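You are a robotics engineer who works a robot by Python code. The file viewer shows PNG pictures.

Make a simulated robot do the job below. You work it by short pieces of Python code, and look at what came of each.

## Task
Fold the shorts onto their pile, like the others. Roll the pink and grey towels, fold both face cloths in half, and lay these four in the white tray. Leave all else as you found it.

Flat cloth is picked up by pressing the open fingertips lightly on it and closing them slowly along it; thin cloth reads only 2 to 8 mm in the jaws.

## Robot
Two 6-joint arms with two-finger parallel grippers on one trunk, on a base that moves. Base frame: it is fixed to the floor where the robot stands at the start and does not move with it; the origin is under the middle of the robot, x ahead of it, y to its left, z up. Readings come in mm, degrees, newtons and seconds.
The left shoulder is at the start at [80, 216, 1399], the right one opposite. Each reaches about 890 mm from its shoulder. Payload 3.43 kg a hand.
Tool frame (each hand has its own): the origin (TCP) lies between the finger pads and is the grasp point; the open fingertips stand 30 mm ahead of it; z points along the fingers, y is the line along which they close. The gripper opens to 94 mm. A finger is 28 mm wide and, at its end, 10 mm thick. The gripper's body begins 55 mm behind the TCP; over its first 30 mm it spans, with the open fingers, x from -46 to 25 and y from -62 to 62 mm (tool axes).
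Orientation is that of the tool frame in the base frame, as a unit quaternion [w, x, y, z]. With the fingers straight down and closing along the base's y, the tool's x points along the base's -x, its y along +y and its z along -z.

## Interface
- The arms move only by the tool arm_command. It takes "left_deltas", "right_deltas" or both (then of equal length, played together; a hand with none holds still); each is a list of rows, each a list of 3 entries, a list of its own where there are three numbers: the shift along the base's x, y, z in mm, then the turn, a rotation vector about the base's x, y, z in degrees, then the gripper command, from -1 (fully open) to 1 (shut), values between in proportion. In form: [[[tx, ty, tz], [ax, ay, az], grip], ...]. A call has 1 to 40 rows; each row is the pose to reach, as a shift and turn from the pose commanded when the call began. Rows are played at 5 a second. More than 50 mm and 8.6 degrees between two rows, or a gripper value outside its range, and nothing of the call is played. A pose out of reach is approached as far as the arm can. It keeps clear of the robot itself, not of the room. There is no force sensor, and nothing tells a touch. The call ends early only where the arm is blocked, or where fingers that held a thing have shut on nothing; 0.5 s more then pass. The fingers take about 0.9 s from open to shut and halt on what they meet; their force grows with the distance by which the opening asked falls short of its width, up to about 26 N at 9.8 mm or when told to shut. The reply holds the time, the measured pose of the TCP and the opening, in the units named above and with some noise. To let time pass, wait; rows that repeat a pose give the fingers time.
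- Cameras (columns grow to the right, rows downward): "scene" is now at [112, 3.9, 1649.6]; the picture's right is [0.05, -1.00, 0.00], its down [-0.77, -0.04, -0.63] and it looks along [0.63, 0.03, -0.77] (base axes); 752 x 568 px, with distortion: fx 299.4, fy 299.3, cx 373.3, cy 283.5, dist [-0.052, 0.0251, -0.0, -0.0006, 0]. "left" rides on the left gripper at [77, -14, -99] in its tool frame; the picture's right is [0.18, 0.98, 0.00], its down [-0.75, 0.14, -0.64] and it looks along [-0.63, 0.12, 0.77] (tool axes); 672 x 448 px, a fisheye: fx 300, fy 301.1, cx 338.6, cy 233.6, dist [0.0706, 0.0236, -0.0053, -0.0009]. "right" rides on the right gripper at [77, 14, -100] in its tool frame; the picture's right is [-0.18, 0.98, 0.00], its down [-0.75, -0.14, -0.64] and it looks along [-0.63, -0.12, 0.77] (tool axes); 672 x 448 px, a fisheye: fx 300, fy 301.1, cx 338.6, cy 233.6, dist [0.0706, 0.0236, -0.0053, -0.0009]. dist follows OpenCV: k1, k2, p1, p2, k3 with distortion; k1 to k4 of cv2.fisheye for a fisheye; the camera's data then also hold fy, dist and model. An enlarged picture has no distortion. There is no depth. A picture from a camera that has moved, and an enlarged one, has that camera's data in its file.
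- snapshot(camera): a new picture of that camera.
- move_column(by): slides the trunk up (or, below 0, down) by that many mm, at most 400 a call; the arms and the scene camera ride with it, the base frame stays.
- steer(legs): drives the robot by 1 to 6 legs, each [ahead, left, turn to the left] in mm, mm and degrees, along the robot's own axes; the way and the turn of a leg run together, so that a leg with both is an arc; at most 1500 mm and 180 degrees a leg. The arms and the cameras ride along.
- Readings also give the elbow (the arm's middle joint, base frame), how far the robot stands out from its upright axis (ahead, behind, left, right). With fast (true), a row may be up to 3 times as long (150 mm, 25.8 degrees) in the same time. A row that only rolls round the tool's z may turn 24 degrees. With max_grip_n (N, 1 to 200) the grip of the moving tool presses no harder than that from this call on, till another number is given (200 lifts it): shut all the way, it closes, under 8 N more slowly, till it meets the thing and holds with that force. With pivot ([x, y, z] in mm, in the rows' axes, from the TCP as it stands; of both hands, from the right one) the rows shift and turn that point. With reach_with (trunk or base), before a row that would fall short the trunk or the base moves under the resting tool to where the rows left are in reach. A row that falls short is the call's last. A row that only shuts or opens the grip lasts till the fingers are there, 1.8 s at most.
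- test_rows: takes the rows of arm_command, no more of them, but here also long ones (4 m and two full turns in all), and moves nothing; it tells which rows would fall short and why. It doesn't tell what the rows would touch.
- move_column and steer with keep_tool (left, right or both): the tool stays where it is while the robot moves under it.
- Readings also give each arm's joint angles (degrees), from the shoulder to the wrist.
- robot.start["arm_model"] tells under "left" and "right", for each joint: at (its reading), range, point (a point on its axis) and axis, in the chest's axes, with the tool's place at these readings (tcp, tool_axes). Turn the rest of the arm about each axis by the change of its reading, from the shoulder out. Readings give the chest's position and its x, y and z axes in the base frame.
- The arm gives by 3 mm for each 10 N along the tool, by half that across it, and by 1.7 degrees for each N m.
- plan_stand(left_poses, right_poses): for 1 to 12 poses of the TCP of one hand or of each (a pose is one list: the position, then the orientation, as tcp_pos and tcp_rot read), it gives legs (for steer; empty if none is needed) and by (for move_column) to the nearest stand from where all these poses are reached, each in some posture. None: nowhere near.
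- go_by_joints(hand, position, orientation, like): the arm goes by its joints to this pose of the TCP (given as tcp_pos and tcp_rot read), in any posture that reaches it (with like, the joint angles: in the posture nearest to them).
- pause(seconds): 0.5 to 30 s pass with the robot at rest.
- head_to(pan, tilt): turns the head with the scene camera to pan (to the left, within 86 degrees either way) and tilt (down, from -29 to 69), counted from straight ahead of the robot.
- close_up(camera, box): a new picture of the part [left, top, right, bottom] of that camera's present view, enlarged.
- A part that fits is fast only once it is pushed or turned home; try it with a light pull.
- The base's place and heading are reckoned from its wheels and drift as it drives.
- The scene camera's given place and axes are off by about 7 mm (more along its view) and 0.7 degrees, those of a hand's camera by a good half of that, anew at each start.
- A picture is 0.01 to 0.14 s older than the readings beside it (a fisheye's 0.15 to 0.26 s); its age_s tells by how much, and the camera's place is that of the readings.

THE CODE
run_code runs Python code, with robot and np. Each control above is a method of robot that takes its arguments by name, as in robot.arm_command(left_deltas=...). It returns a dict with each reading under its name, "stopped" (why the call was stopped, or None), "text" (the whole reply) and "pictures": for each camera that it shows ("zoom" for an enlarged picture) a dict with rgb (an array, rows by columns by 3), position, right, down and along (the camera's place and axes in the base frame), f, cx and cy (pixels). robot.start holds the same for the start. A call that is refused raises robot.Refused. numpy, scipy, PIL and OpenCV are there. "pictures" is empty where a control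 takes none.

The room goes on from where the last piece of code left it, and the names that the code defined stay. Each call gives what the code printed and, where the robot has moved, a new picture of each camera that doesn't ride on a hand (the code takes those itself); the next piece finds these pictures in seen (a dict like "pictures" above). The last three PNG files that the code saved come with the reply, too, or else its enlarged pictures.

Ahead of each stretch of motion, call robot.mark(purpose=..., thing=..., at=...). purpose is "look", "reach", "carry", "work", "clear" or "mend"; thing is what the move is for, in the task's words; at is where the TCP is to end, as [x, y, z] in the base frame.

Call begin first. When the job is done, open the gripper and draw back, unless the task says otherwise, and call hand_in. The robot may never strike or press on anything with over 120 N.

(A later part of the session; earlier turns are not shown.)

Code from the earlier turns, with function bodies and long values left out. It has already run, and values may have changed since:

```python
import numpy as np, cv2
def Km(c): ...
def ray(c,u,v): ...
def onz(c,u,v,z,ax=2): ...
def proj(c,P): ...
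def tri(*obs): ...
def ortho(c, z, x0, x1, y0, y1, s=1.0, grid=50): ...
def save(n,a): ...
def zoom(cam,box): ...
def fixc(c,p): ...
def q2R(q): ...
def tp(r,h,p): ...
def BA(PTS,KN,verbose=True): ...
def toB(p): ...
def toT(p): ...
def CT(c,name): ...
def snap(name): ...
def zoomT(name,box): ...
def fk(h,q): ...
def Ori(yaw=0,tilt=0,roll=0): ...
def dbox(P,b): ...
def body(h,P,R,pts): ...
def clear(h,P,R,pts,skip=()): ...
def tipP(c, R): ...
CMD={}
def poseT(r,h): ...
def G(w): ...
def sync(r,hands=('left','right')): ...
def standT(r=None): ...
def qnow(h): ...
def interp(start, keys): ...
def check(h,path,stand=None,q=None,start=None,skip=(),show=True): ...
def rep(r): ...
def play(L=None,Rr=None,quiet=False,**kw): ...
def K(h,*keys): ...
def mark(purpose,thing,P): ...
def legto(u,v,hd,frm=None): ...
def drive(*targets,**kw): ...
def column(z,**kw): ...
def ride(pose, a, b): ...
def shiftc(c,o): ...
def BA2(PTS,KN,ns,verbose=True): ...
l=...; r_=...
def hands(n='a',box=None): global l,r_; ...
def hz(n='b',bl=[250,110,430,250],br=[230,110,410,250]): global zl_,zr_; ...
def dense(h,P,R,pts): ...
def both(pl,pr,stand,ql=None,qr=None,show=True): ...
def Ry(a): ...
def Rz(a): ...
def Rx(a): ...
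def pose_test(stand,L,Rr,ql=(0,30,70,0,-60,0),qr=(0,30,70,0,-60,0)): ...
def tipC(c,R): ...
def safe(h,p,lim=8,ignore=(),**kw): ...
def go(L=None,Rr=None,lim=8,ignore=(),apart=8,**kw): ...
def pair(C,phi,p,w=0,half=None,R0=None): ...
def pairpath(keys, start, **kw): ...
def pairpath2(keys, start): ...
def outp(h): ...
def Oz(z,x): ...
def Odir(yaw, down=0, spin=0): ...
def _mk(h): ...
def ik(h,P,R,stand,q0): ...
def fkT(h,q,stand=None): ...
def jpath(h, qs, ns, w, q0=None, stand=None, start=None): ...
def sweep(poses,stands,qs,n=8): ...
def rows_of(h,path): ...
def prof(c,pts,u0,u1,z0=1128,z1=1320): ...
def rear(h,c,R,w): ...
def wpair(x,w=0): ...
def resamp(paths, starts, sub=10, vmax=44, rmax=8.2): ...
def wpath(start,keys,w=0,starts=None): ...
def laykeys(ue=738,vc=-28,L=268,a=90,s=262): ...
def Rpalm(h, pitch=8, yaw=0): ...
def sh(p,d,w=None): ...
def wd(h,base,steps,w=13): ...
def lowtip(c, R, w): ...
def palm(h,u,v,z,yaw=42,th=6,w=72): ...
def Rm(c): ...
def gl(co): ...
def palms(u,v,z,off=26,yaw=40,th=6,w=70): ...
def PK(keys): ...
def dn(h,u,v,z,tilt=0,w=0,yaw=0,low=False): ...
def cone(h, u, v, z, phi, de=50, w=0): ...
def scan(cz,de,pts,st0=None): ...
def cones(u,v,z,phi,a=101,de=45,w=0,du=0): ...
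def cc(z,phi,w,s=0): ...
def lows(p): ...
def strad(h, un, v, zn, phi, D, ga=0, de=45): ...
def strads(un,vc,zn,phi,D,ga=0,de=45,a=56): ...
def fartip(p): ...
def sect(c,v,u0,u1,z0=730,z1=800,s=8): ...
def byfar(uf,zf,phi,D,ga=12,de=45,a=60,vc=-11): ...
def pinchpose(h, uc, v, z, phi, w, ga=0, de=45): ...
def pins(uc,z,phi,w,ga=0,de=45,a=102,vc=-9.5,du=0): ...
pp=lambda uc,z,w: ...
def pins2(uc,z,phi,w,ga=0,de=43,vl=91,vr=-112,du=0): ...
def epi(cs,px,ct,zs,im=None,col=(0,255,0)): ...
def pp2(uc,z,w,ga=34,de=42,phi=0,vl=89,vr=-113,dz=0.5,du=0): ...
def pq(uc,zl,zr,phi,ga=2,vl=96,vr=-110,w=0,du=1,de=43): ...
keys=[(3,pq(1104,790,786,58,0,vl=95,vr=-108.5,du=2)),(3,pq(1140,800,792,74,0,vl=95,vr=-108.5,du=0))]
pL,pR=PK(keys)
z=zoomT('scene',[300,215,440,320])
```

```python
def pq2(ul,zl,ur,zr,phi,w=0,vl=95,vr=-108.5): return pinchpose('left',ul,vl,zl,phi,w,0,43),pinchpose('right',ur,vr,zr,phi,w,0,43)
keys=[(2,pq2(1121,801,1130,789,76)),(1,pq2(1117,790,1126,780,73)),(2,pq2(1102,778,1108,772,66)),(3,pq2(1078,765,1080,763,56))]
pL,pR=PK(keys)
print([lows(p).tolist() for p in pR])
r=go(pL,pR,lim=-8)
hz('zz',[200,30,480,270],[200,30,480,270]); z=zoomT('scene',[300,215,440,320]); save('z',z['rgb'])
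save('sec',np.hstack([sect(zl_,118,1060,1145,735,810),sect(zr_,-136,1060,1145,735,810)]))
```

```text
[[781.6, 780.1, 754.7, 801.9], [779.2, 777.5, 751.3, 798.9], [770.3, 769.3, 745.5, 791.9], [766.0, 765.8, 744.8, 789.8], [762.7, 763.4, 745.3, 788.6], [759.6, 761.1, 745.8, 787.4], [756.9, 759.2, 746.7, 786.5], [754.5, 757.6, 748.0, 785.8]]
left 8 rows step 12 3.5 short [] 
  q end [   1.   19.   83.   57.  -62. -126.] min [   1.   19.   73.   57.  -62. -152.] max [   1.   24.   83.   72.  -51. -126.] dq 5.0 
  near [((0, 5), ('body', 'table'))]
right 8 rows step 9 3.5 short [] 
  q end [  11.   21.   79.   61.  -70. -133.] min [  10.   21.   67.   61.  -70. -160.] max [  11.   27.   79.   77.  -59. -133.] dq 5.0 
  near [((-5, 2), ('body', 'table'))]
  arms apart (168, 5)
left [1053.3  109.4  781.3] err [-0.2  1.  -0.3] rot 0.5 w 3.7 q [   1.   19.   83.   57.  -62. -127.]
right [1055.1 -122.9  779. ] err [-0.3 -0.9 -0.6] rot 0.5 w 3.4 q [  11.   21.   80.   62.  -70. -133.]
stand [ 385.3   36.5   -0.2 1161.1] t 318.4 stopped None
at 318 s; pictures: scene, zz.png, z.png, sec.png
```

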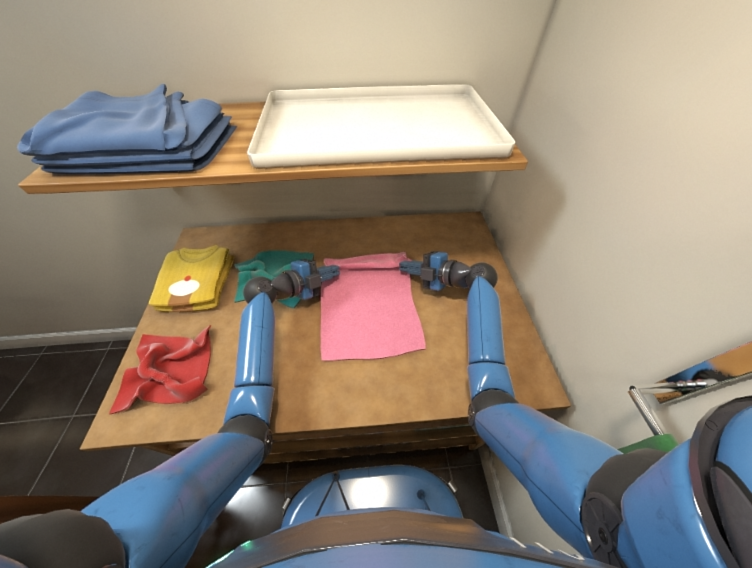

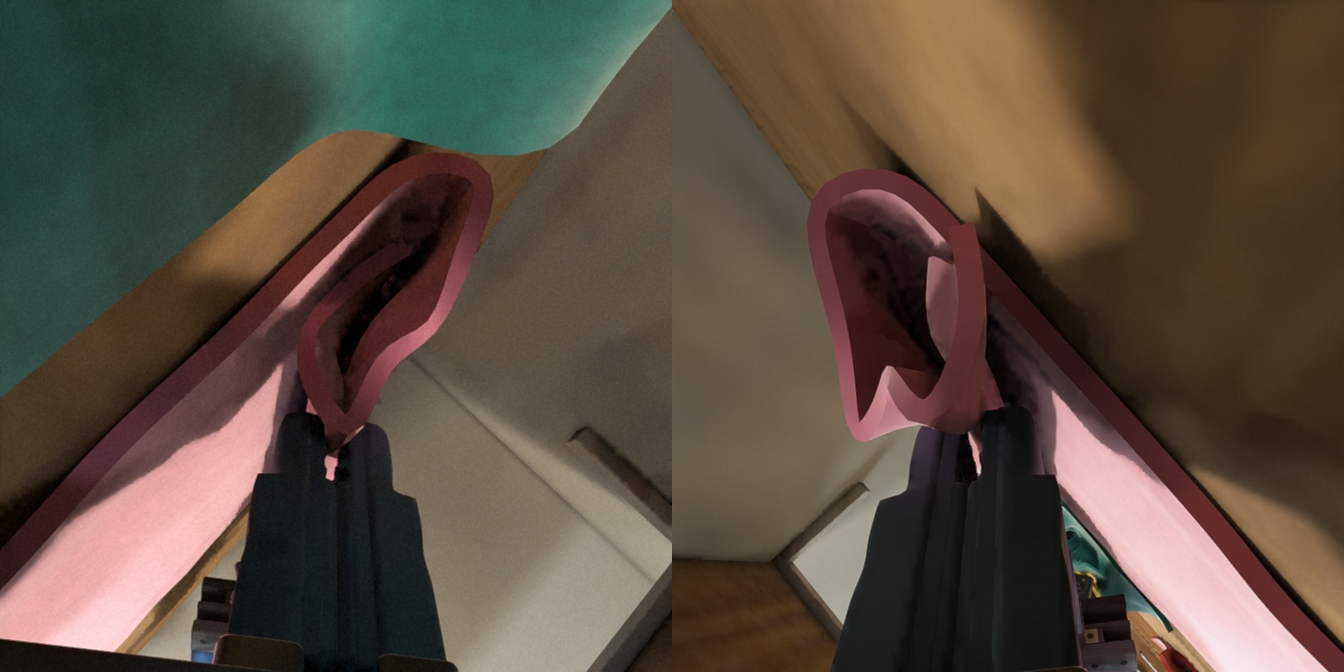

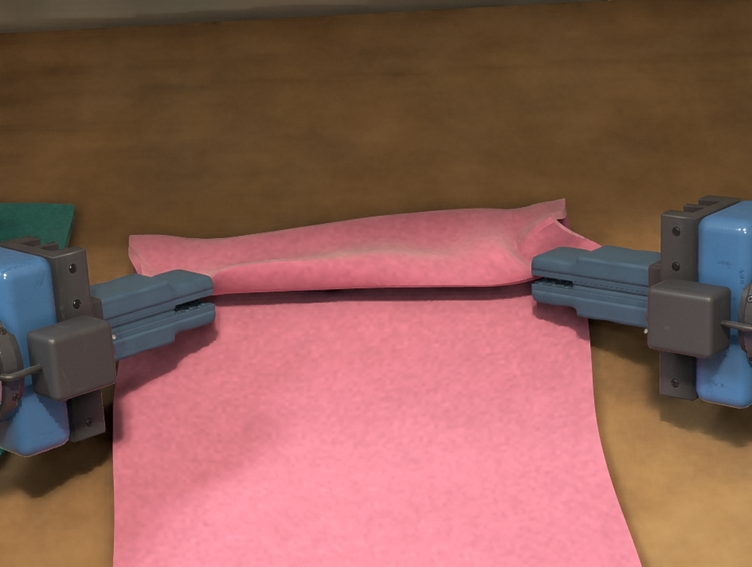

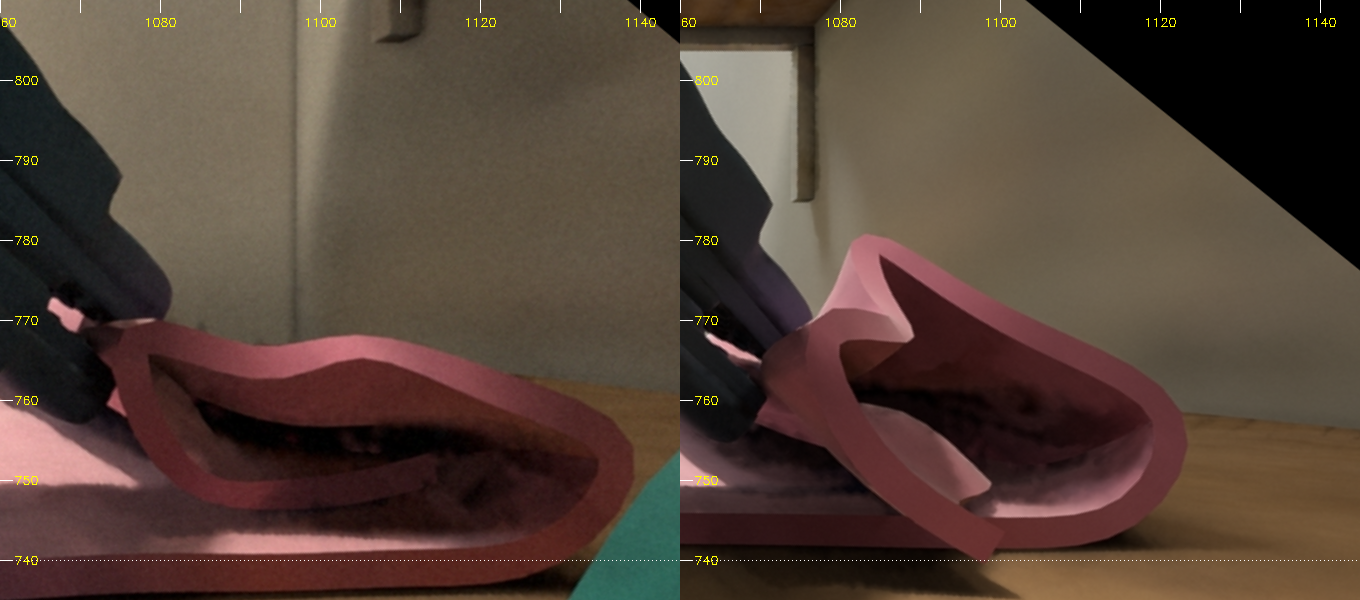

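```python
def palms(u,v,z,off=30,yaw=40,th=8,w=78): return palm('left',u,v+off,z,yaw,th,w),palm('right',u,v-off,z,yaw,th,w)
keys=[(1,pq2(1076,768,1078,766,56,w=22)),(2,pq2(1072,800,1074,800,62,w=40,vl=90,vr=-104))]
a1,b1=PK(keys+[(4,palms(1165,-8,778,off=40,yaw=43,th=12)),(2,palms(1186,-8,749))])
mark('reach','pink towel',a1[-1][0])
r=go(a1,b1,lim=-3)
pL,pR=PK([(5,palms(1100,-5,754.5))])
mark('work','pink towel',palms(1015,-2,760)[0][0])
r=go(pL,pR,lim=-3)
hands('a'); z=zoomT('scene',[280,215,460,350]); save('z',z['rgb'])
```

```text
left 9 rows step 40 4.1 short [(8, 15)] 
  q end [  -8.   36.   49.   87.  -32. -175.] min [  -8.   17.   49.   56.  -63. -175.] max [   1.   36.   89.   87.  -32. -125.] dq 13.0 
  near [((4, 0), ('body', 'table'))]
right 9 rows step 39 4.1 short [(8, 14)] 
  q end [   1.   35.   51.   86.  -41. -174.] min [   1.   19.   51.   61.  -71. -174.] max [  11.   35.   87.   86.  -41. -132.] dq 10.0 
  near [((2, 0), ('body', 'table'))]
  arms apart (39, 8)
NOT PLAYED
Traceback (most recent call last):
  File "code161", line 5, in <module>
    r=go(a1,b1,lim=-3)
  File "code59", line 20, in go
    if not ok: print('NOT PLAYED'); raise SystemExit
                                    ^^^^^^^^^^^^^^^^
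SystemExit
at 318 s; pictures: none, as the robot has not moved
```

```python
a1,b1=PK(keys+[(4,palms(1160,-8,778,off=40,yaw=42,th=15,w=66)),(2,palms(1180,-8,745.5,yaw=37,th=11,w=70))])
mark('reach','pink towel',a1[-1][0])
r=go(a1,b1,lim=-4)
pL,pR=PK([(5,palms(1100,-5,754.5,yaw=38,th=9,w=78))])
mark('work','pink towel',palms(1015,-2,760)[0][0])
r=go(pL,pR,lim=-4)
hands('a'); z=zoomT('scene',[280,215,460,350]); save('z',z['rgb'])
```

```text
left 9 rows step 39 3.5 short [] 
  q end [  -9.   33.   54.   76.  -29. -162.] min [  -9.   17.   54.   56.  -63. -162.] max [   1.   33.   89.   76.  -29. -125.] dq 11.0 
  near [((4, 0), ('body', 'table'))]
right 9 rows step 38 3.5 short [] 
  q end [  -0.   32.   57.   77.  -38. -164.] min [  -0.   19.   57.   61.  -71. -164.] max [  11.   32.   87.   77.  -38. -132.] dq 9.0 
  near [((2, 0), ('body', 'table'))]
  arms apart (38, 8)
left [1166.3   41.5  798.6] err [ 0.3  1.5 -0.6] rot 0.3 w 70.1 q [  -9.   34.   54.   76.  -29. -162.]
right [1166.5  -57.3  798.5] err [ 0.5 -1.3 -0.7] rot 0.4 w 70.1 q [   0.   32.   57.   78.  -38. -164.]
stand [ 385.7   36.5   -0.2 1161.1] t 320.7 stopped None
left 5 rows step 16 0.4 short [] 
  q end [ -10.   18.   80.   63.  -32. -147.] min [ -10.   18.   61.   63.  -32. -157.] max [  -9.   30.   80.   72.  -29. -147.] dq 5.0 
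  near [((5, 0), ('body', 'table'))]
right 5 rows step 16 0.4 short [] 
  q end [  -0.   17.   81.   69.  -41. -154.] min [  -0.   17.   63.   69.  -41. -161.] max [  -0.   29.   81.   75.  -39. -154.] dq 5.0 
  near [((5, 0), ('body', 'table'))]
  arms apart (38, 0)
left [1084.6   45.3  807.2] err [ 0.1  1.8 -0.4] rot 0.3 w 76.3 q [ -10.   18.   80.   63.  -32. -147.]
right [1084.6  -54.7  807.1] err [ 0.2 -1.2 -0.5] rot 0.4 w 79.0 q [   0.   17.   81.   70.  -41. -154.]
stand [ 385.3   36.5   -0.2 1161.1] t 322.9 stopped None
at 323 s; pictures: scene, a.png, z.png
```

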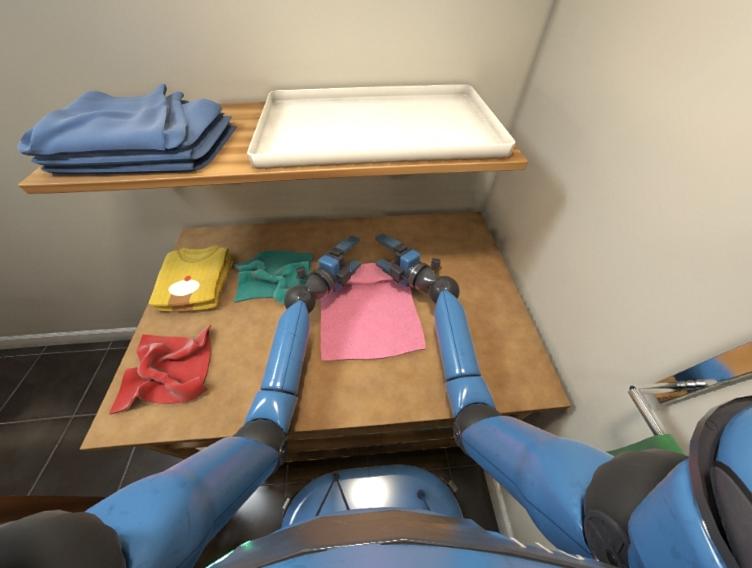

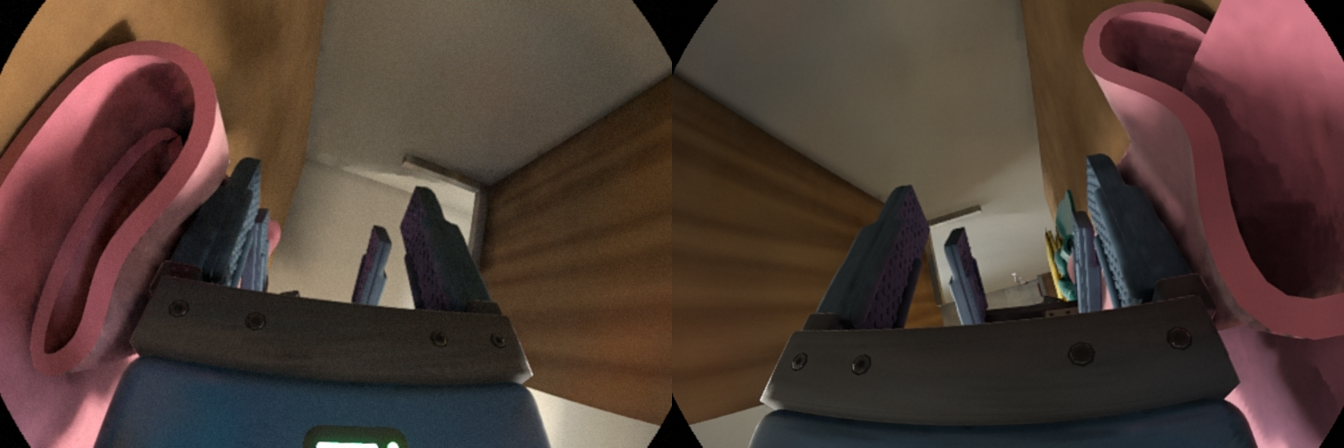

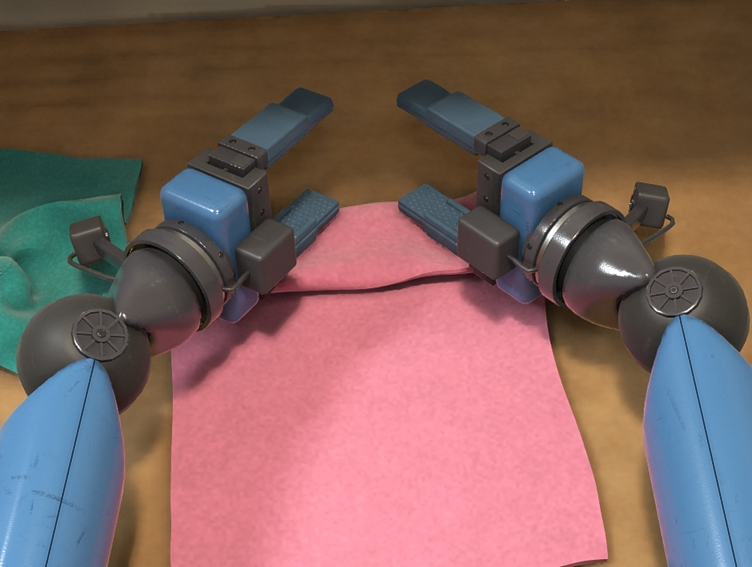

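```python
for px in [(275,293),(340,291),(400,283),(465,274)]: print('near',onz(z,*px,752))
for px in [(345,205),(390,202),(470,196)]: print('far',onz(z,*px,760))
hands('a')
save('sec',np.hstack([sect(l,121,1010,1120,735,790,6),sect(r_,-135,1010,1120,735,790,6)]))
```

```text
near [1025.7   66.   752. ]
near [1023.7   21.9  752. ]
near [1027.1  -19.5  752. ]
near [1031.2  -64.8  752. ]
far [1094.5   13.7  760. ]
far [1094.7  -18.4  760. ]
far [1095.6  -76.   760. ]
at 323 s; pictures: a.png, sec.png
```

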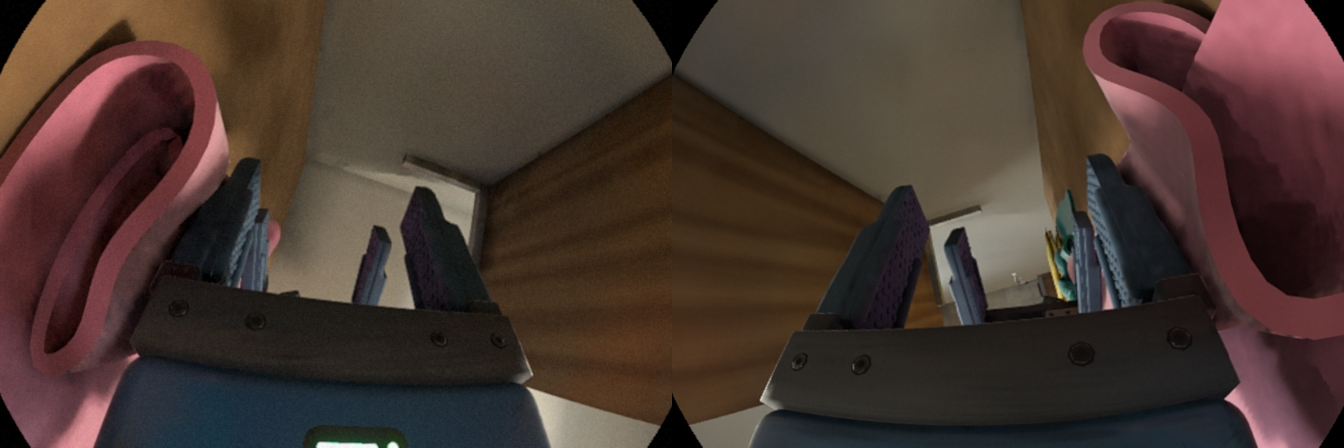

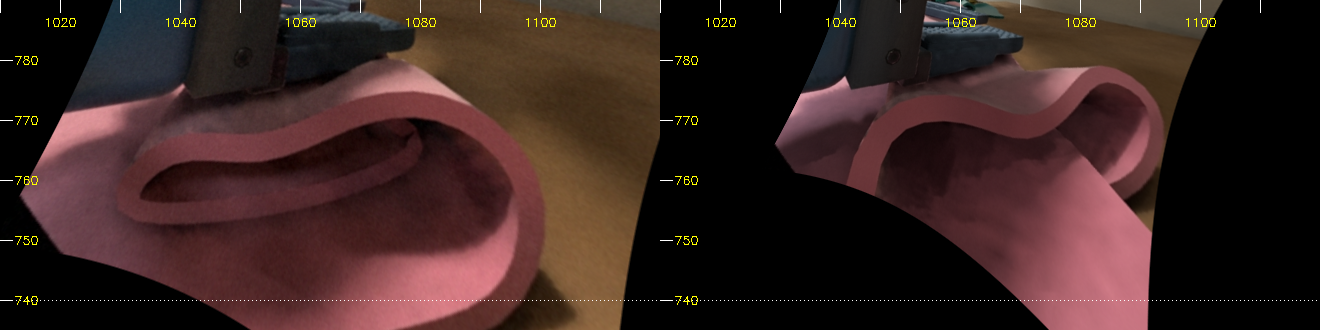

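```python
pL,pR=PK([(3,palms(1050,1,758,yaw=38,th=9,w=79)),(3,palms(1000,7,758.5,yaw=38,th=9,w=79))])
r=go(pL,pR,lim=-4)
hands('a'); z=zoomT('scene',[280,230,460,365]); save('z',z['rgb'])
```

```text
left 6 rows step 17 0 short [] 
  q end [ -11.    2.  101.   55.  -34. -138.] min [ -11.    2.   84.   55.  -34. -145.] max [ -10.   15.  101.   61.  -32. -138.] dq 4.0 
  near [((12, 0), ('body', 'table'))]
right 6 rows step 17 0 short [] 
  q end [  -2.    1.  102.   63.  -42. -145.] min [  -2.    1.   85.   63.  -42. -151.] max [  -0.   14.  102.   68.  -41. -145.] dq 4.0 
  near [((12, 0), ('body', 'table'))]
  arms apart (38, 0)
left [984.8  56.9 810.3] err [ 0.4  1.4 -1.3] rot 0.3 w 79.4 q [ -11.    2.  101.   55.  -34. -138.]
right [985.3 -42.3 809.9] err [ 0.8 -0.9 -1.7] rot 0.4 w 79.0 q [  -2.    1.  102.   63.  -41. -146.]
stand [ 385.9   36.5   -0.2 1161.1] t 324.7 stopped None
at 325 s; pictures: scene, a.png, z.png
```

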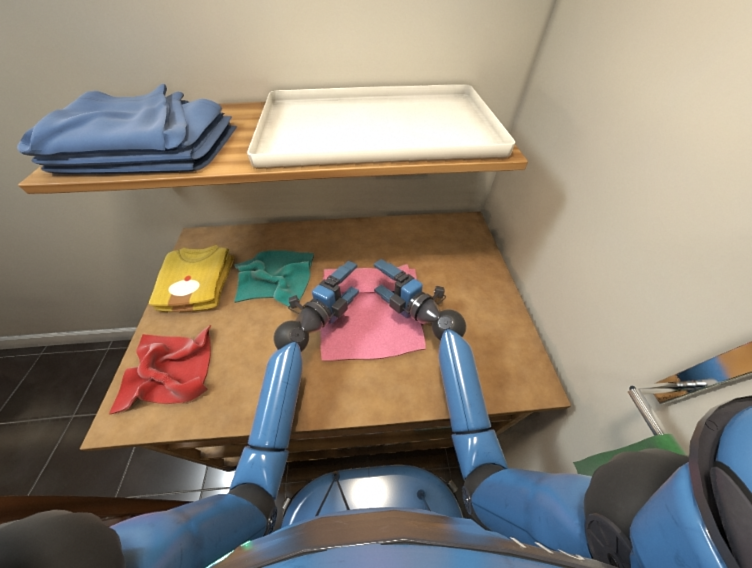

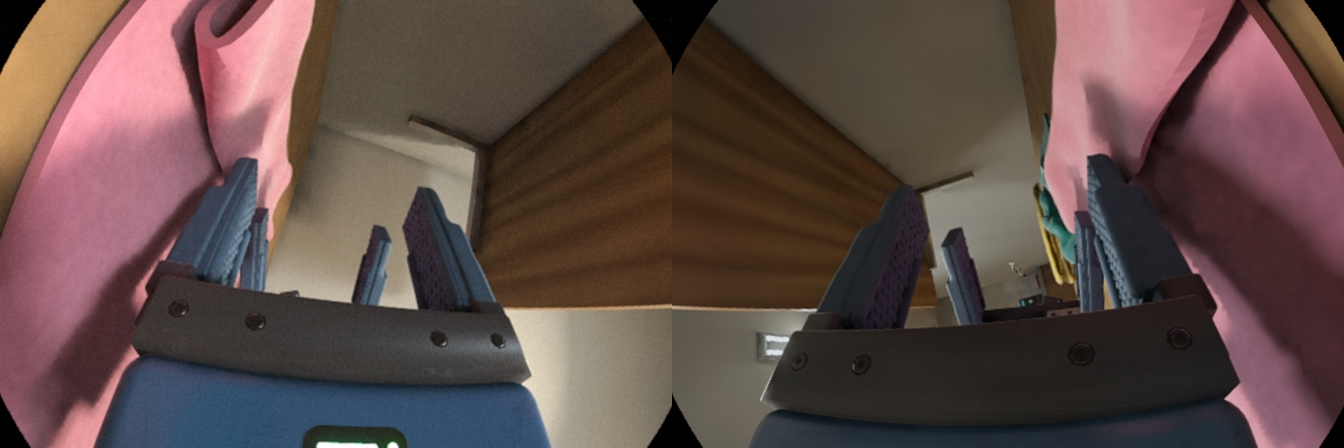

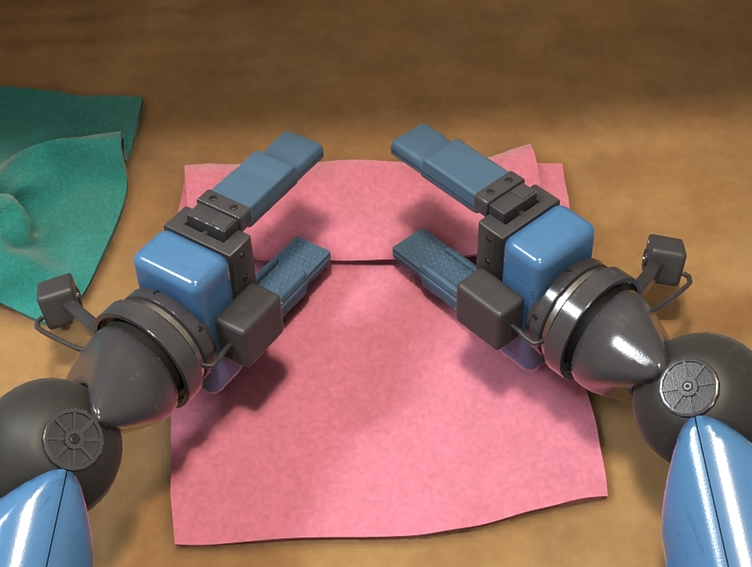

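```python
for px in [(335,262),(365,262),(392,262)]: print('near',onz(z,*px,750))
for px in [(186,165),(240,165),(350,160),(390,161),(500,150),(531,145),(565,165)]: print('far',onz(z,*px,758))
hz('zz',[120,0,340,180],[380,0,600,180])
```

```text
near [996.8  27.  750. ]
near [995.1   7.  750. ]
near [993.6 -11.  750. ]
far [1084.3  126.4  758. ]
far [1081.1   88.6  758. ]
far [1079.2   11.3  758. ]
far [1075.9  -16.8  758. ]
far [1079.5  -95.5  758. ]
far [1082.4 -118.1  758. ]
far [1061.7 -139.   758. ]
at 325 s; pictures: zz.png
```

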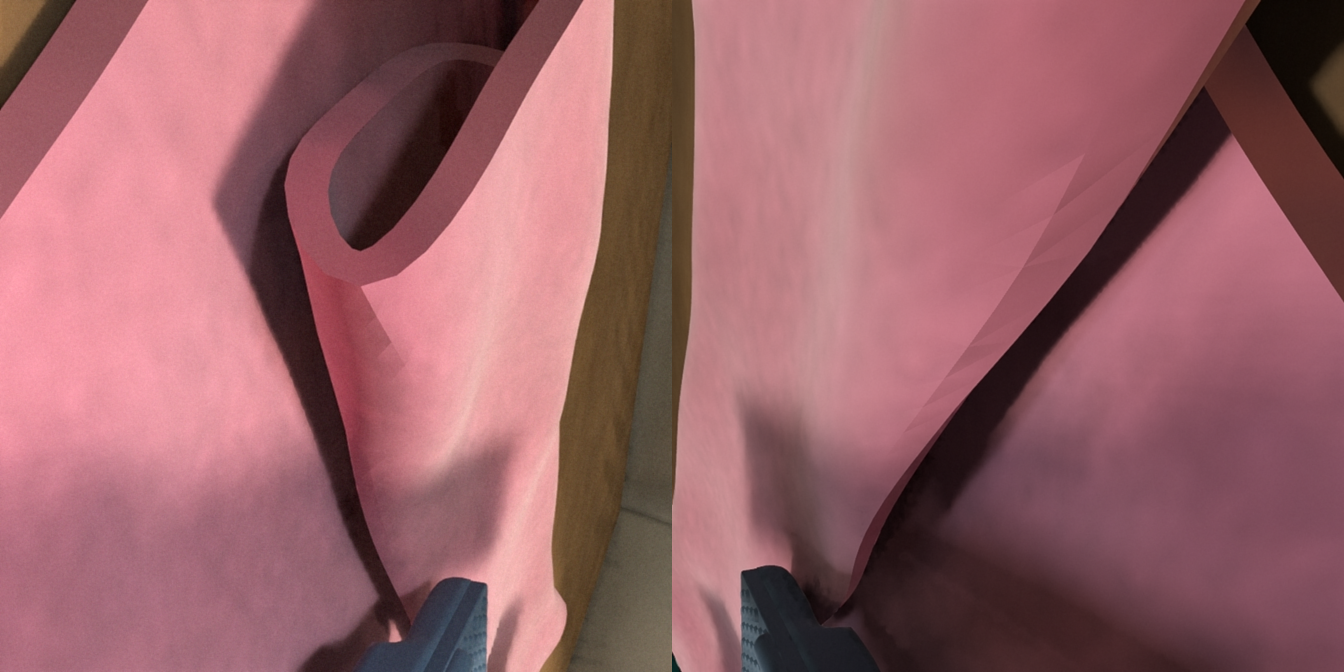

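```python
c=snap('scene'); save('o',ortho(c,745,620,1140,-250,300,1.4,50))
for su,sv,cz in ((178,106,1160),(200,106,1160),(178,106,1100)):
  st=(su,sv,-0.2,cz); print('==',st)
  for x in ([625,80,712,90,140,24,0,-15],[630,80,708,90,106,24,0,-15],[605,80,800,90,108,10,0,50],[595,80,920,90,108,5,0,140],[595,80,1060,90,108,4,0,255]):
    a,b=wpair(x,24)
    ql=ik('left',a[0],a[1],st,np.array([10,20,90,70,-90,90.-x[7]*0.8])); qr=ik('right',b[0],b[1],st,np.array([10,20,90,70,-90,90.-x[7]*0.8]))
    print(x,np.round(ql[0]).astype(int),round(ql[1]),np.round(qr[0]).astype(int),round(qr[1]))
    print('    ',pose_test(st,a[:2],b[:2],ql[0],qr[0]) if True else '')
```

```text
== (178, 106, -0.2, 1160)
[625, 80, 712, 90, 140, 24, 0, -15] [ 23  -8  90  90 -89  96] 0 [ 31  -4  86  89 -97  96] 0
  left [ 23.  -8.  90.  90. -89.  96.] 0.0 [(2, 'body', 'table'), (78, 'fore', 'dining')]
  right [ 31.  -4.  86.  89. -97.  96.] 0.0 [(2, 'body', 'table'), (34, 'fore', 'rail2')]
  arms apart (261, 0)
     [array([ 22.9,  -8.1,  89.5,  90.2, -88.7,  96.4]), array([ 31. ,  -4.3,  85.7,  88.9, -97.1,  96.3])]
[630, 80, 708, 90, 106, 24, 0, -15] [ 16  -9  90  91 -82  95] 0 [ 25  -6  87  90 -91  96] 0
  left [ 16.  -9.  90.  91. -82.  95.] 0.0 [(-3, 'body', 'table'), (94, 'fore', 'dining')]
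  right [ 25.  -6.  87.  90. -91.  96.] 0.0 [(-3, 'body', 'table'), (68, 'fore', 'rail2')]
  arms apart (199, 0)
     [array([ 16.2,  -9. ,  89.6,  91.3, -82.1,  95.5]), array([ 25. ,  -5.9,  86.6,  89.8, -91.2,  95.7])]
[605, 80, 800, 90, 108, 10, 0, 50] [ 18  -6 103  91 -98  47] 0 [  26   -2  100   92 -106   48] 0
  left [ 18.  -6. 103.  91. -98.  47.] 0.0 [(41, 'body', 'table'), (97, 'fore', 'dining')]
  right [  26.   -2.  100.   92. -106.   48.] 0.0 [(41, 'body', 'table'), (49, 'fore', 'rail2')]
  arms apart (206, 0)
     [array([ 18. ,  -5.6, 103. ,  91. , -97.7,  47.4]), array([  25.8,   -2.4,   99.6,   92.1, -105.8,   47.5])]
[595, 80, 920, 90, 108, 5, 0, 140] [  18    0  119   96 -101  -20] 0 [  25    3  116  100 -108  -20] 0
  left [  18.   -0.  119.   96. -101.  -20.] 0.0 [(112, 'fore', 'dining'), (126, 'body', 'table')]
  right [  25.    3.  116.  100. -108.  -20.] 0.0 [(47, 'fore', 'rail2'), (126, 'body', 'table')]
  arms apart (206, 0)
     [array([  17.9,   -0.1,  119.2,   96.3, -101.1,  -20.3]), array([  25.4,    3. ,  115.7,  100.2, -108. ,  -19.7])]
[595, 80, 1060, 90, 108, 4, 0, 255] [  18   14  131  101  -98 -109] 0 [  25   17  127  108 -102 -109] 0
  left [  18.   14.  131.  101.  -98. -109.] 0.0 [(97, 'upper', 'dining'), (183, 'fore', 'chair')]
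  right [  25.   17.  127.  108. -102. -109.] 0.0 [(69, 'fore', 'rail2'), (151, 'fore', 'wall')]
  arms apart (206, 0)
     [array([  17.7,   14.4,  131.3,  101.2,  -97.6, -108.6]), array([  25.2,   16.8,  127.4,  107.6, -102.3, -108.9])]
== (200, 106, -0.2, 1160)
[625, 80, 712, 90, 140, 24, 0, -15] [ 25 -11  92  90 -90  96] 0 [ 33  -7  89  89 -99  96] 0
  left [ 25. -11.  92.  90. -90.  96.] 0.0 [(2, 'body', 'table'), (83, 'fore', 'dining')]
  right [ 33.  -7.  89.  89. -99.  96.] 0.0 [(2, 'body', 'table'), (34, 'fore', 'rail2')]
  arms apart (261, 0)
     [array([ 24.7, -11.3,  92.4,  89.9, -90.5,  96.1]), array([ 33.1,  -7.2,  88.6,  88.6, -99.2,  96.3])]
[630, 80, 708, 90, 106, 24, 0, -15] [ 18 -12  92  91 -83  95] 0 [ 27  -9  90  89 -93  96] 0
  left [ 18. -12.  92.  91. -83.  95.] 0.0 [(-3, 'body', 'table'), (98, 'fore', 'dining')]
  right [ 27.  -9.  90.  89. -93.  96.] 0.0 [(-3, 'body', 'table'), (68, 'fore', 'rail2')]
  arms apart (199, 0)
     [array([ 17.6, -12.2,  92.5,  91.1, -83.4,  95.2]), array([ 26.9,  -9. ,  89.6,  89.5, -93.1,  95.6])]
[605, 80, 800, 90, 108, 10, 0, 50] [ 19  -9 106  91 -99  47] 0 [  27   -5  103   92 -108   48] 0
  left [ 19.  -9. 106.  91. -99.  47.] 0.0 [(41, 'body', 'table'), (101, 'fore', 'dining')]
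  right [  27.   -5.  103.   92. -108.   48.] 0.0 [(41, 'body', 'table'), (49, 'fore', 'rail2')]
  arms apart (206, 0)
     [array([ 19.3,  -8.9, 106.2,  91.2, -99. ,  47.4]), array([  27.5,   -5.5,  102.8,   92.3, -107.5,   47.7])]
[595, 80, 920, 90, 108, 5, 0, 140] [  19   -3  123   97 -102  -20] 0 [  27    0  119  101 -109  -19] 0
  left [  19.   -3.  123.   97. -102.  -20.] 0.0 [(116, 'fore', 'dining'), (126, 'body', 'table')]
  right [  27.    0.  119.  101. -109.  -19.] 0.0 [(47, 'fore', 'rail2'), (126, 'body', 'table')]
  arms apart (206, 0)
     [array([  19.1,   -3.3,  122.7,   96.9, -102.1,  -19.9]), array([  27. ,    0. ,  119.1,  101.3, -109.3,  -19. ])]
[595, 80, 1060, 90, 108, 4, 0, 255] [  19   12  135  102  -98 -107] 0 [  27   15  131  109 -103 -107] 0
  left [  19.   12.  135.  102.  -98. -107.] 0.0 [(98, 'upper', 'dining'), (183, 'fore', 'chair')]
  right [  27.   15.  131.  109. -103. -107.] 0.0 [(69, 'fore', 'rail2'), (151, 'fore', 'wall')]
  arms apart (206, 0)
     [array([  18.9,   12. ,  135.1,  102.4,  -97.9, -107. ]), array([  26.8,   14.5,  131.2,  109.3, -102.7, -107.2])]
== (178, 106, -0.2, 1100)
[625, 80, 712, 90, 140, 24, 0, -15] [ 23 -10 102  90 -89 107] 0 [ 31  -6  98  90 -97 107] 0
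  left [ 23. -10. 102.  90. -89. 107.] 0.0 [(2, 'body', 'table'), (78, 'fore', 'dining')]
  right [ 31.  -6.  98.  90. -97. 107.] 0.0 [(2, 'body', 'table'), (34, 'fore', 'rail2')]
  arms apart (261, 0)
     [array([ 22.9,  -9.8, 102. ,  90. , -88.7, 107.2]), array([ 31. ,  -5.9,  98.2,  90.3, -97.2, 107.4])]
[630, 80, 708, 90, 106, 24, 0, -15] [ 16 -11 102  90 -82 106] 0 [ 25  -8  99  90 -91 107] 0
  left [ 16. -11. 102.  90. -82. 106.] 0.0 [(-3, 'body', 'table'), (95, 'fore', 'dining')]
  right [ 25.  -8.  99.  90. -91. 107.] 0.0 [(-3, 'body', 'table'), (68, 'fore', 'rail2')]
  arms apart (199, 0)
     [array([ 16.2, -10.7, 102.1,  89.8, -82. , 106.4]), array([ 25. ,  -7.7,  99.3,  90. , -91.2, 106.6])]
[605, 80, 800, 90, 108, 10, 0, 50] [ 18  -5 113  92 -97  58] 0 [  26   -1  109   95 -105   59] 0
  left [ 18.  -5. 113.  92. -97.  58.] 0.0 [(41, 'body', 'table'), (91, 'fore', 'dining')]
  right [  26.   -1.  109.   95. -105.   59.] 0.0 [(41, 'body', 'table'), (49, 'fore', 'rail2')]
  arms apart (206, 0)
     [array([ 18. ,  -4.6, 112.8,  92.4, -97.4,  58.3]), array([  25.8,   -1.4,  109.4,   95. , -105.2,   58.7])]
[595, 80, 920, 90, 108, 5, 0, 140] [  18    5  126   98 -100   -9] 0 [  25    8  122  103 -106   -8] 0
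  left [  18.    5.  126.   98. -100.   -9.] 0.0 [(94, 'fore', 'dining'), (126, 'body', 'table')]
  right [  25.    8.  122.  103. -106.   -8.] 0.0 [(47, 'fore', 'rail2'), (126, 'body', 'table')]
  arms apart (206, 0)
     [array([ 17.9,   4.6, 125.8,  98.3, -99.6,  -8.8]), array([  25.4,    7.5,  122.1,  103.5, -105.7,   -8.5])]
[595, 80, 1060, 90, 108, 4, 0, 255] [ 18  23 134 102 -95 -97] 0 [ 25  25 130 110 -99 -99] 0
  left [ 18.  23. 134. 102. -95. -97.] 0.0 [(88, 'upper', 'dining'), (172, 'fore', 'table')]
  right [ 25.  25. 130. 110. -99. -99.] 0.0 [(65, 'fore', 'rail2'), (151, 'fore', 'wall')]
  arms apart (206, 0)
     [array([ 17.7,  23.3, 133.6, 102.5, -95.2, -97.4]), array([ 25.2,  25.2, 129.7, 109.5, -98.9, -98.6])]
at 325 s; pictures: o.png
```

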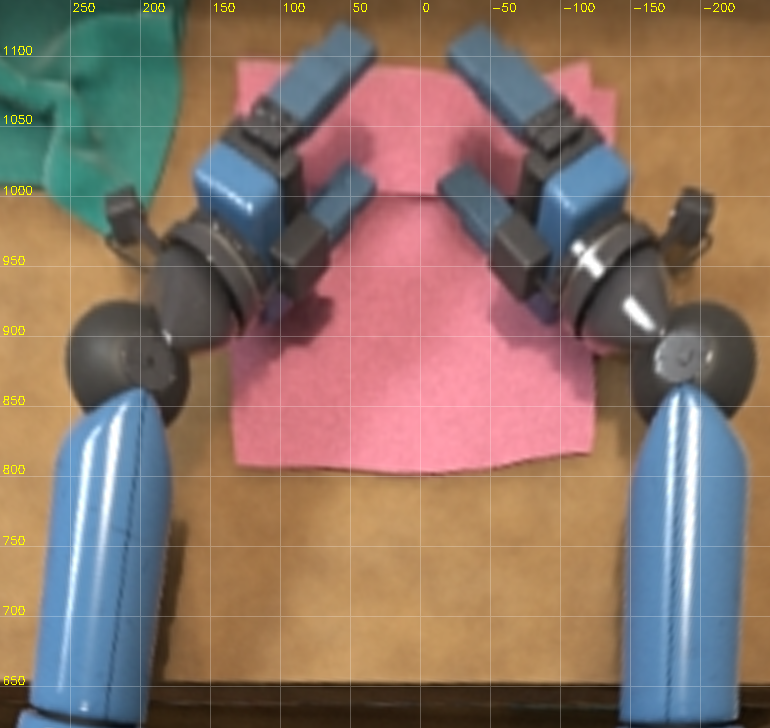

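```python
p=palms(901,5,750,off=52,yaw=38,th=11,w=82); dz=743.8-lows(p[0])[1]
print(lows(p[0]),dz)
pe=palms(901,5,750+dz,off=52,yaw=38,th=11,w=82)
print(lows(pe[0]))
pL,pR=PK([(1,palms(985,7,768,yaw=38,th=9,w=80)),(3,palms(905,5,760,off=50,yaw=38,th=11,w=82)),(1,pe)])
mark('mend','pink towel',pe[0][0]+np.array([-215,72,0]))
r=go(pL,pR,lim=-4)
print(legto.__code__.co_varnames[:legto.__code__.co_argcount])
hands('a')
```

```text
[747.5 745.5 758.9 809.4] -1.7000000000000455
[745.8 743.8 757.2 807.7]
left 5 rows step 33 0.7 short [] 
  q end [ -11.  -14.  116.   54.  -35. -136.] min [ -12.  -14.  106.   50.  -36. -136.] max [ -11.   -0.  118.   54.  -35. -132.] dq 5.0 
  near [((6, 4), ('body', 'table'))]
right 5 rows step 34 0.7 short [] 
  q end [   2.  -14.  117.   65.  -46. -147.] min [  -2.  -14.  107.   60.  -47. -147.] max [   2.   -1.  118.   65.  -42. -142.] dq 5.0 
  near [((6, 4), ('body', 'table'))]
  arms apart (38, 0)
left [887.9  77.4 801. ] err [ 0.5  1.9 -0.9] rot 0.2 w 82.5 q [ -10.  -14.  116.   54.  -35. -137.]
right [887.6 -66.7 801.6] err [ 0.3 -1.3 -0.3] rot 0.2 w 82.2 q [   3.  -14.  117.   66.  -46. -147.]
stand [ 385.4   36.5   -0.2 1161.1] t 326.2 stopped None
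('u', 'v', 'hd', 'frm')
at 326 s; pictures: scene, a.png
```

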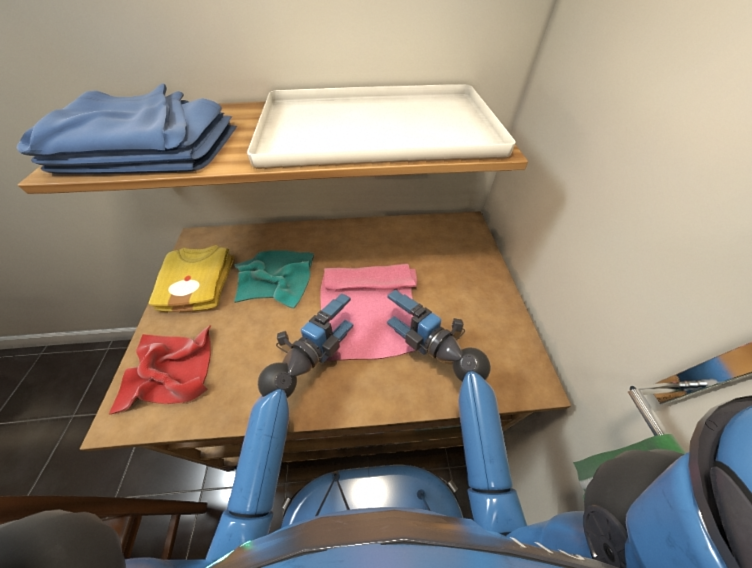

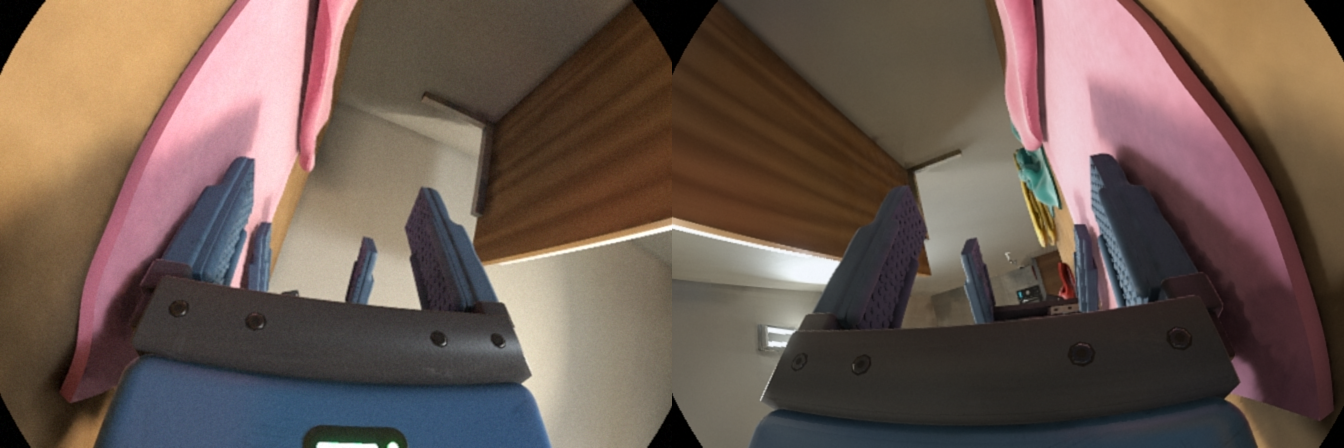

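```python
r=go([sh(CMD['left'],(-2,1,-1.2))],[sh(CMD['right'],(-6,1,-0.4))],lim=-4)
r=drive((173,108,-0.2)); print(r['stopped'])
c=snap('scene'); save('o',ortho(c,745,540,1000,-200,350,1.4,50)); hands('a')
```

```text
left 1 rows step 3 0 short [] 
  q end [ -10.  -14.  116.   54.  -35. -137.] min [ -10.  -14.  116.   54.  -35. -137.] max [ -10.  -14.  116.   54.  -35. -137.] dq 0 
  near [((5, 0), ('body', 'table'))]
right 1 rows step 6 0 short [] 
  q end [   2.  -15.  117.   65.  -46. -147.] min [   2.  -15.  117.   65.  -46. -147.] max [   2.  -15.  117.   65.  -46. -147.] dq 0 
  near [((6, 0), ('body', 'table'))]
  arms apart (83, 0)
left [886.1  77.5 800.1] err [ 0.7  1.  -0.6] rot 0.2 w 82.2 q [ -10.  -14.  116.   55.  -34. -137.]
right [881.8 -66.1 800.8] err [ 0.5 -1.7 -0.7] rot 0.2 w 81.8 q [   3.  -15.  117.   66.  -46. -148.]
stand [ 385.3   36.5   -0.2 1161.1] t 326.9 stopped None
left [676.6 148.3 800.7] err [0. 0. 0.] rot 0.0 w 82.2 q [ -10.  -14.  116.   55.  -35. -137.]
right [672.8   4.1 801.1] err [0. 0. 0.] rot 0.0 w 82.2 q [   3.  -15.  117.   66.  -46. -148.]
stand [ 175.9  106.6    0.  1161.1] t 329.0 stopped None
None
at 329 s; pictures: scene, o.png, a.png
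```

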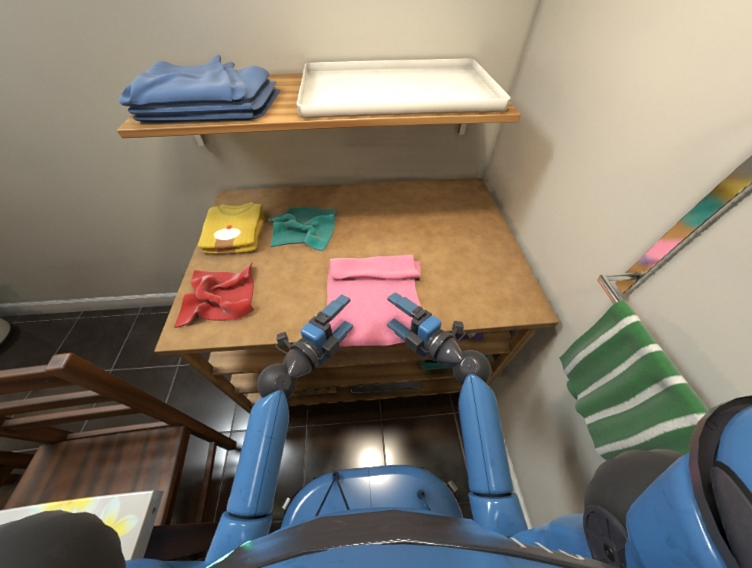

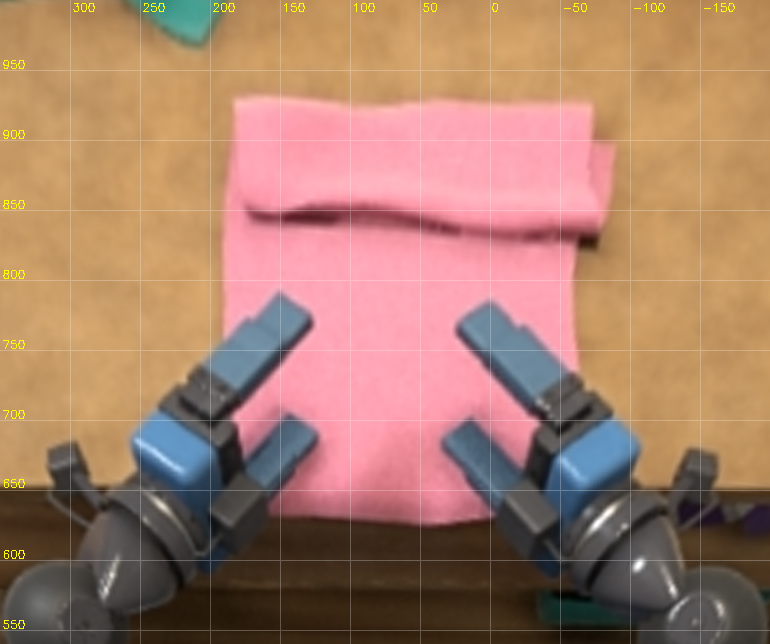

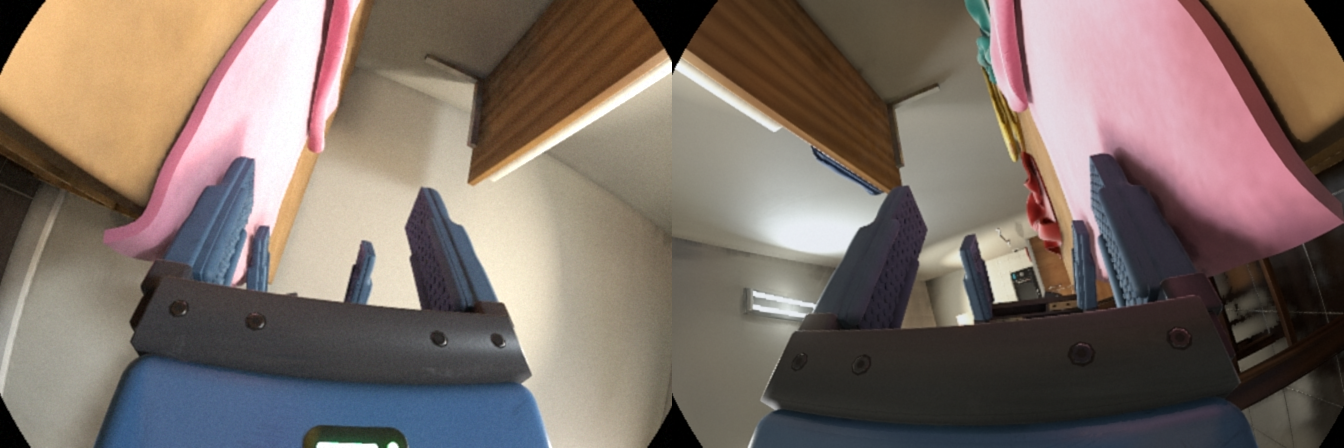

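```python
def prs(u,z,phi,a=66,vc=62,w=70):
    out=[]
    for h,sg in (('left',1),('right',-1)):
        out.append(strad(h,u,vc+sg*a,z,phi,w,0,50))
    return out
keys=[(2,prs(712,756,68,w=76)),(2,prs(718,742.8,56)),(4,prs(673,742.8,50,vc=66)),(1,prs(670,756,44,vc=66,a=70,w=60))]
pL,pR=PK(keys)
print([lows(p).tolist() for p in pL])
r=go(pL,pR,lim=-4)
c=snap('scene'); save('o',ortho(c,745,540,1000,-200,350,1.4,50)); hands('a')
```

```text
[[753.1, 752.5, 768.1, 817.3], [755.9, 756.7, 774.6, 822.0], [749.1, 751.5, 772.0, 817.2], [742.6, 746.7, 769.7, 812.2], [742.5, 747.0, 771.0, 812.6], [742.5, 747.3, 772.2, 813.1], [742.5, 747.7, 773.5, 813.6], [742.6, 748.2, 774.9, 814.1], [755.8, 762.9, 789.4, 825.0]]
left 9 rows step 16 6.0 short [] 
  q end [ -8.  -4. 123.  36. -74. -94.] min [ -11.  -11.  115.   36.  -74. -125.] max [ -8.  -2. 123.  47. -41. -94.] dq 8.0 
  near [((20, 0), ('body', 'table')), ((39, 6), ('cam', 'table'))]
right 9 rows step 20 6.0 short [] 
  q end [   7.   -4.  123.   45.  -83. -104.] min [   6.  -11.  115.   45.  -83. -138.] max [   7.   -3.  123.   60.  -54. -104.] dq 8.0 
  near [((20, 0), ('body', 'table')), ((39, 6), ('cam', 'table'))]
  arms apart (90, 0)
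left [670.1 145.9 805.6] err [ 0.1  0.1 -0.5] rot 0.5 w 60.1 q [ -8.  -4. 123.  35. -74. -94.]
right [671.6 -13.1 805.4] err [ 1.6  0.6 -0.7] rot 0.2 w 59.5 q [   7.   -4.  123.   45.  -82. -104.]
stand [ 176.8  106.3    0.  1161. ] t 331.9 stopped None
at 332 s; pictures: scene, o.png, a.png
```

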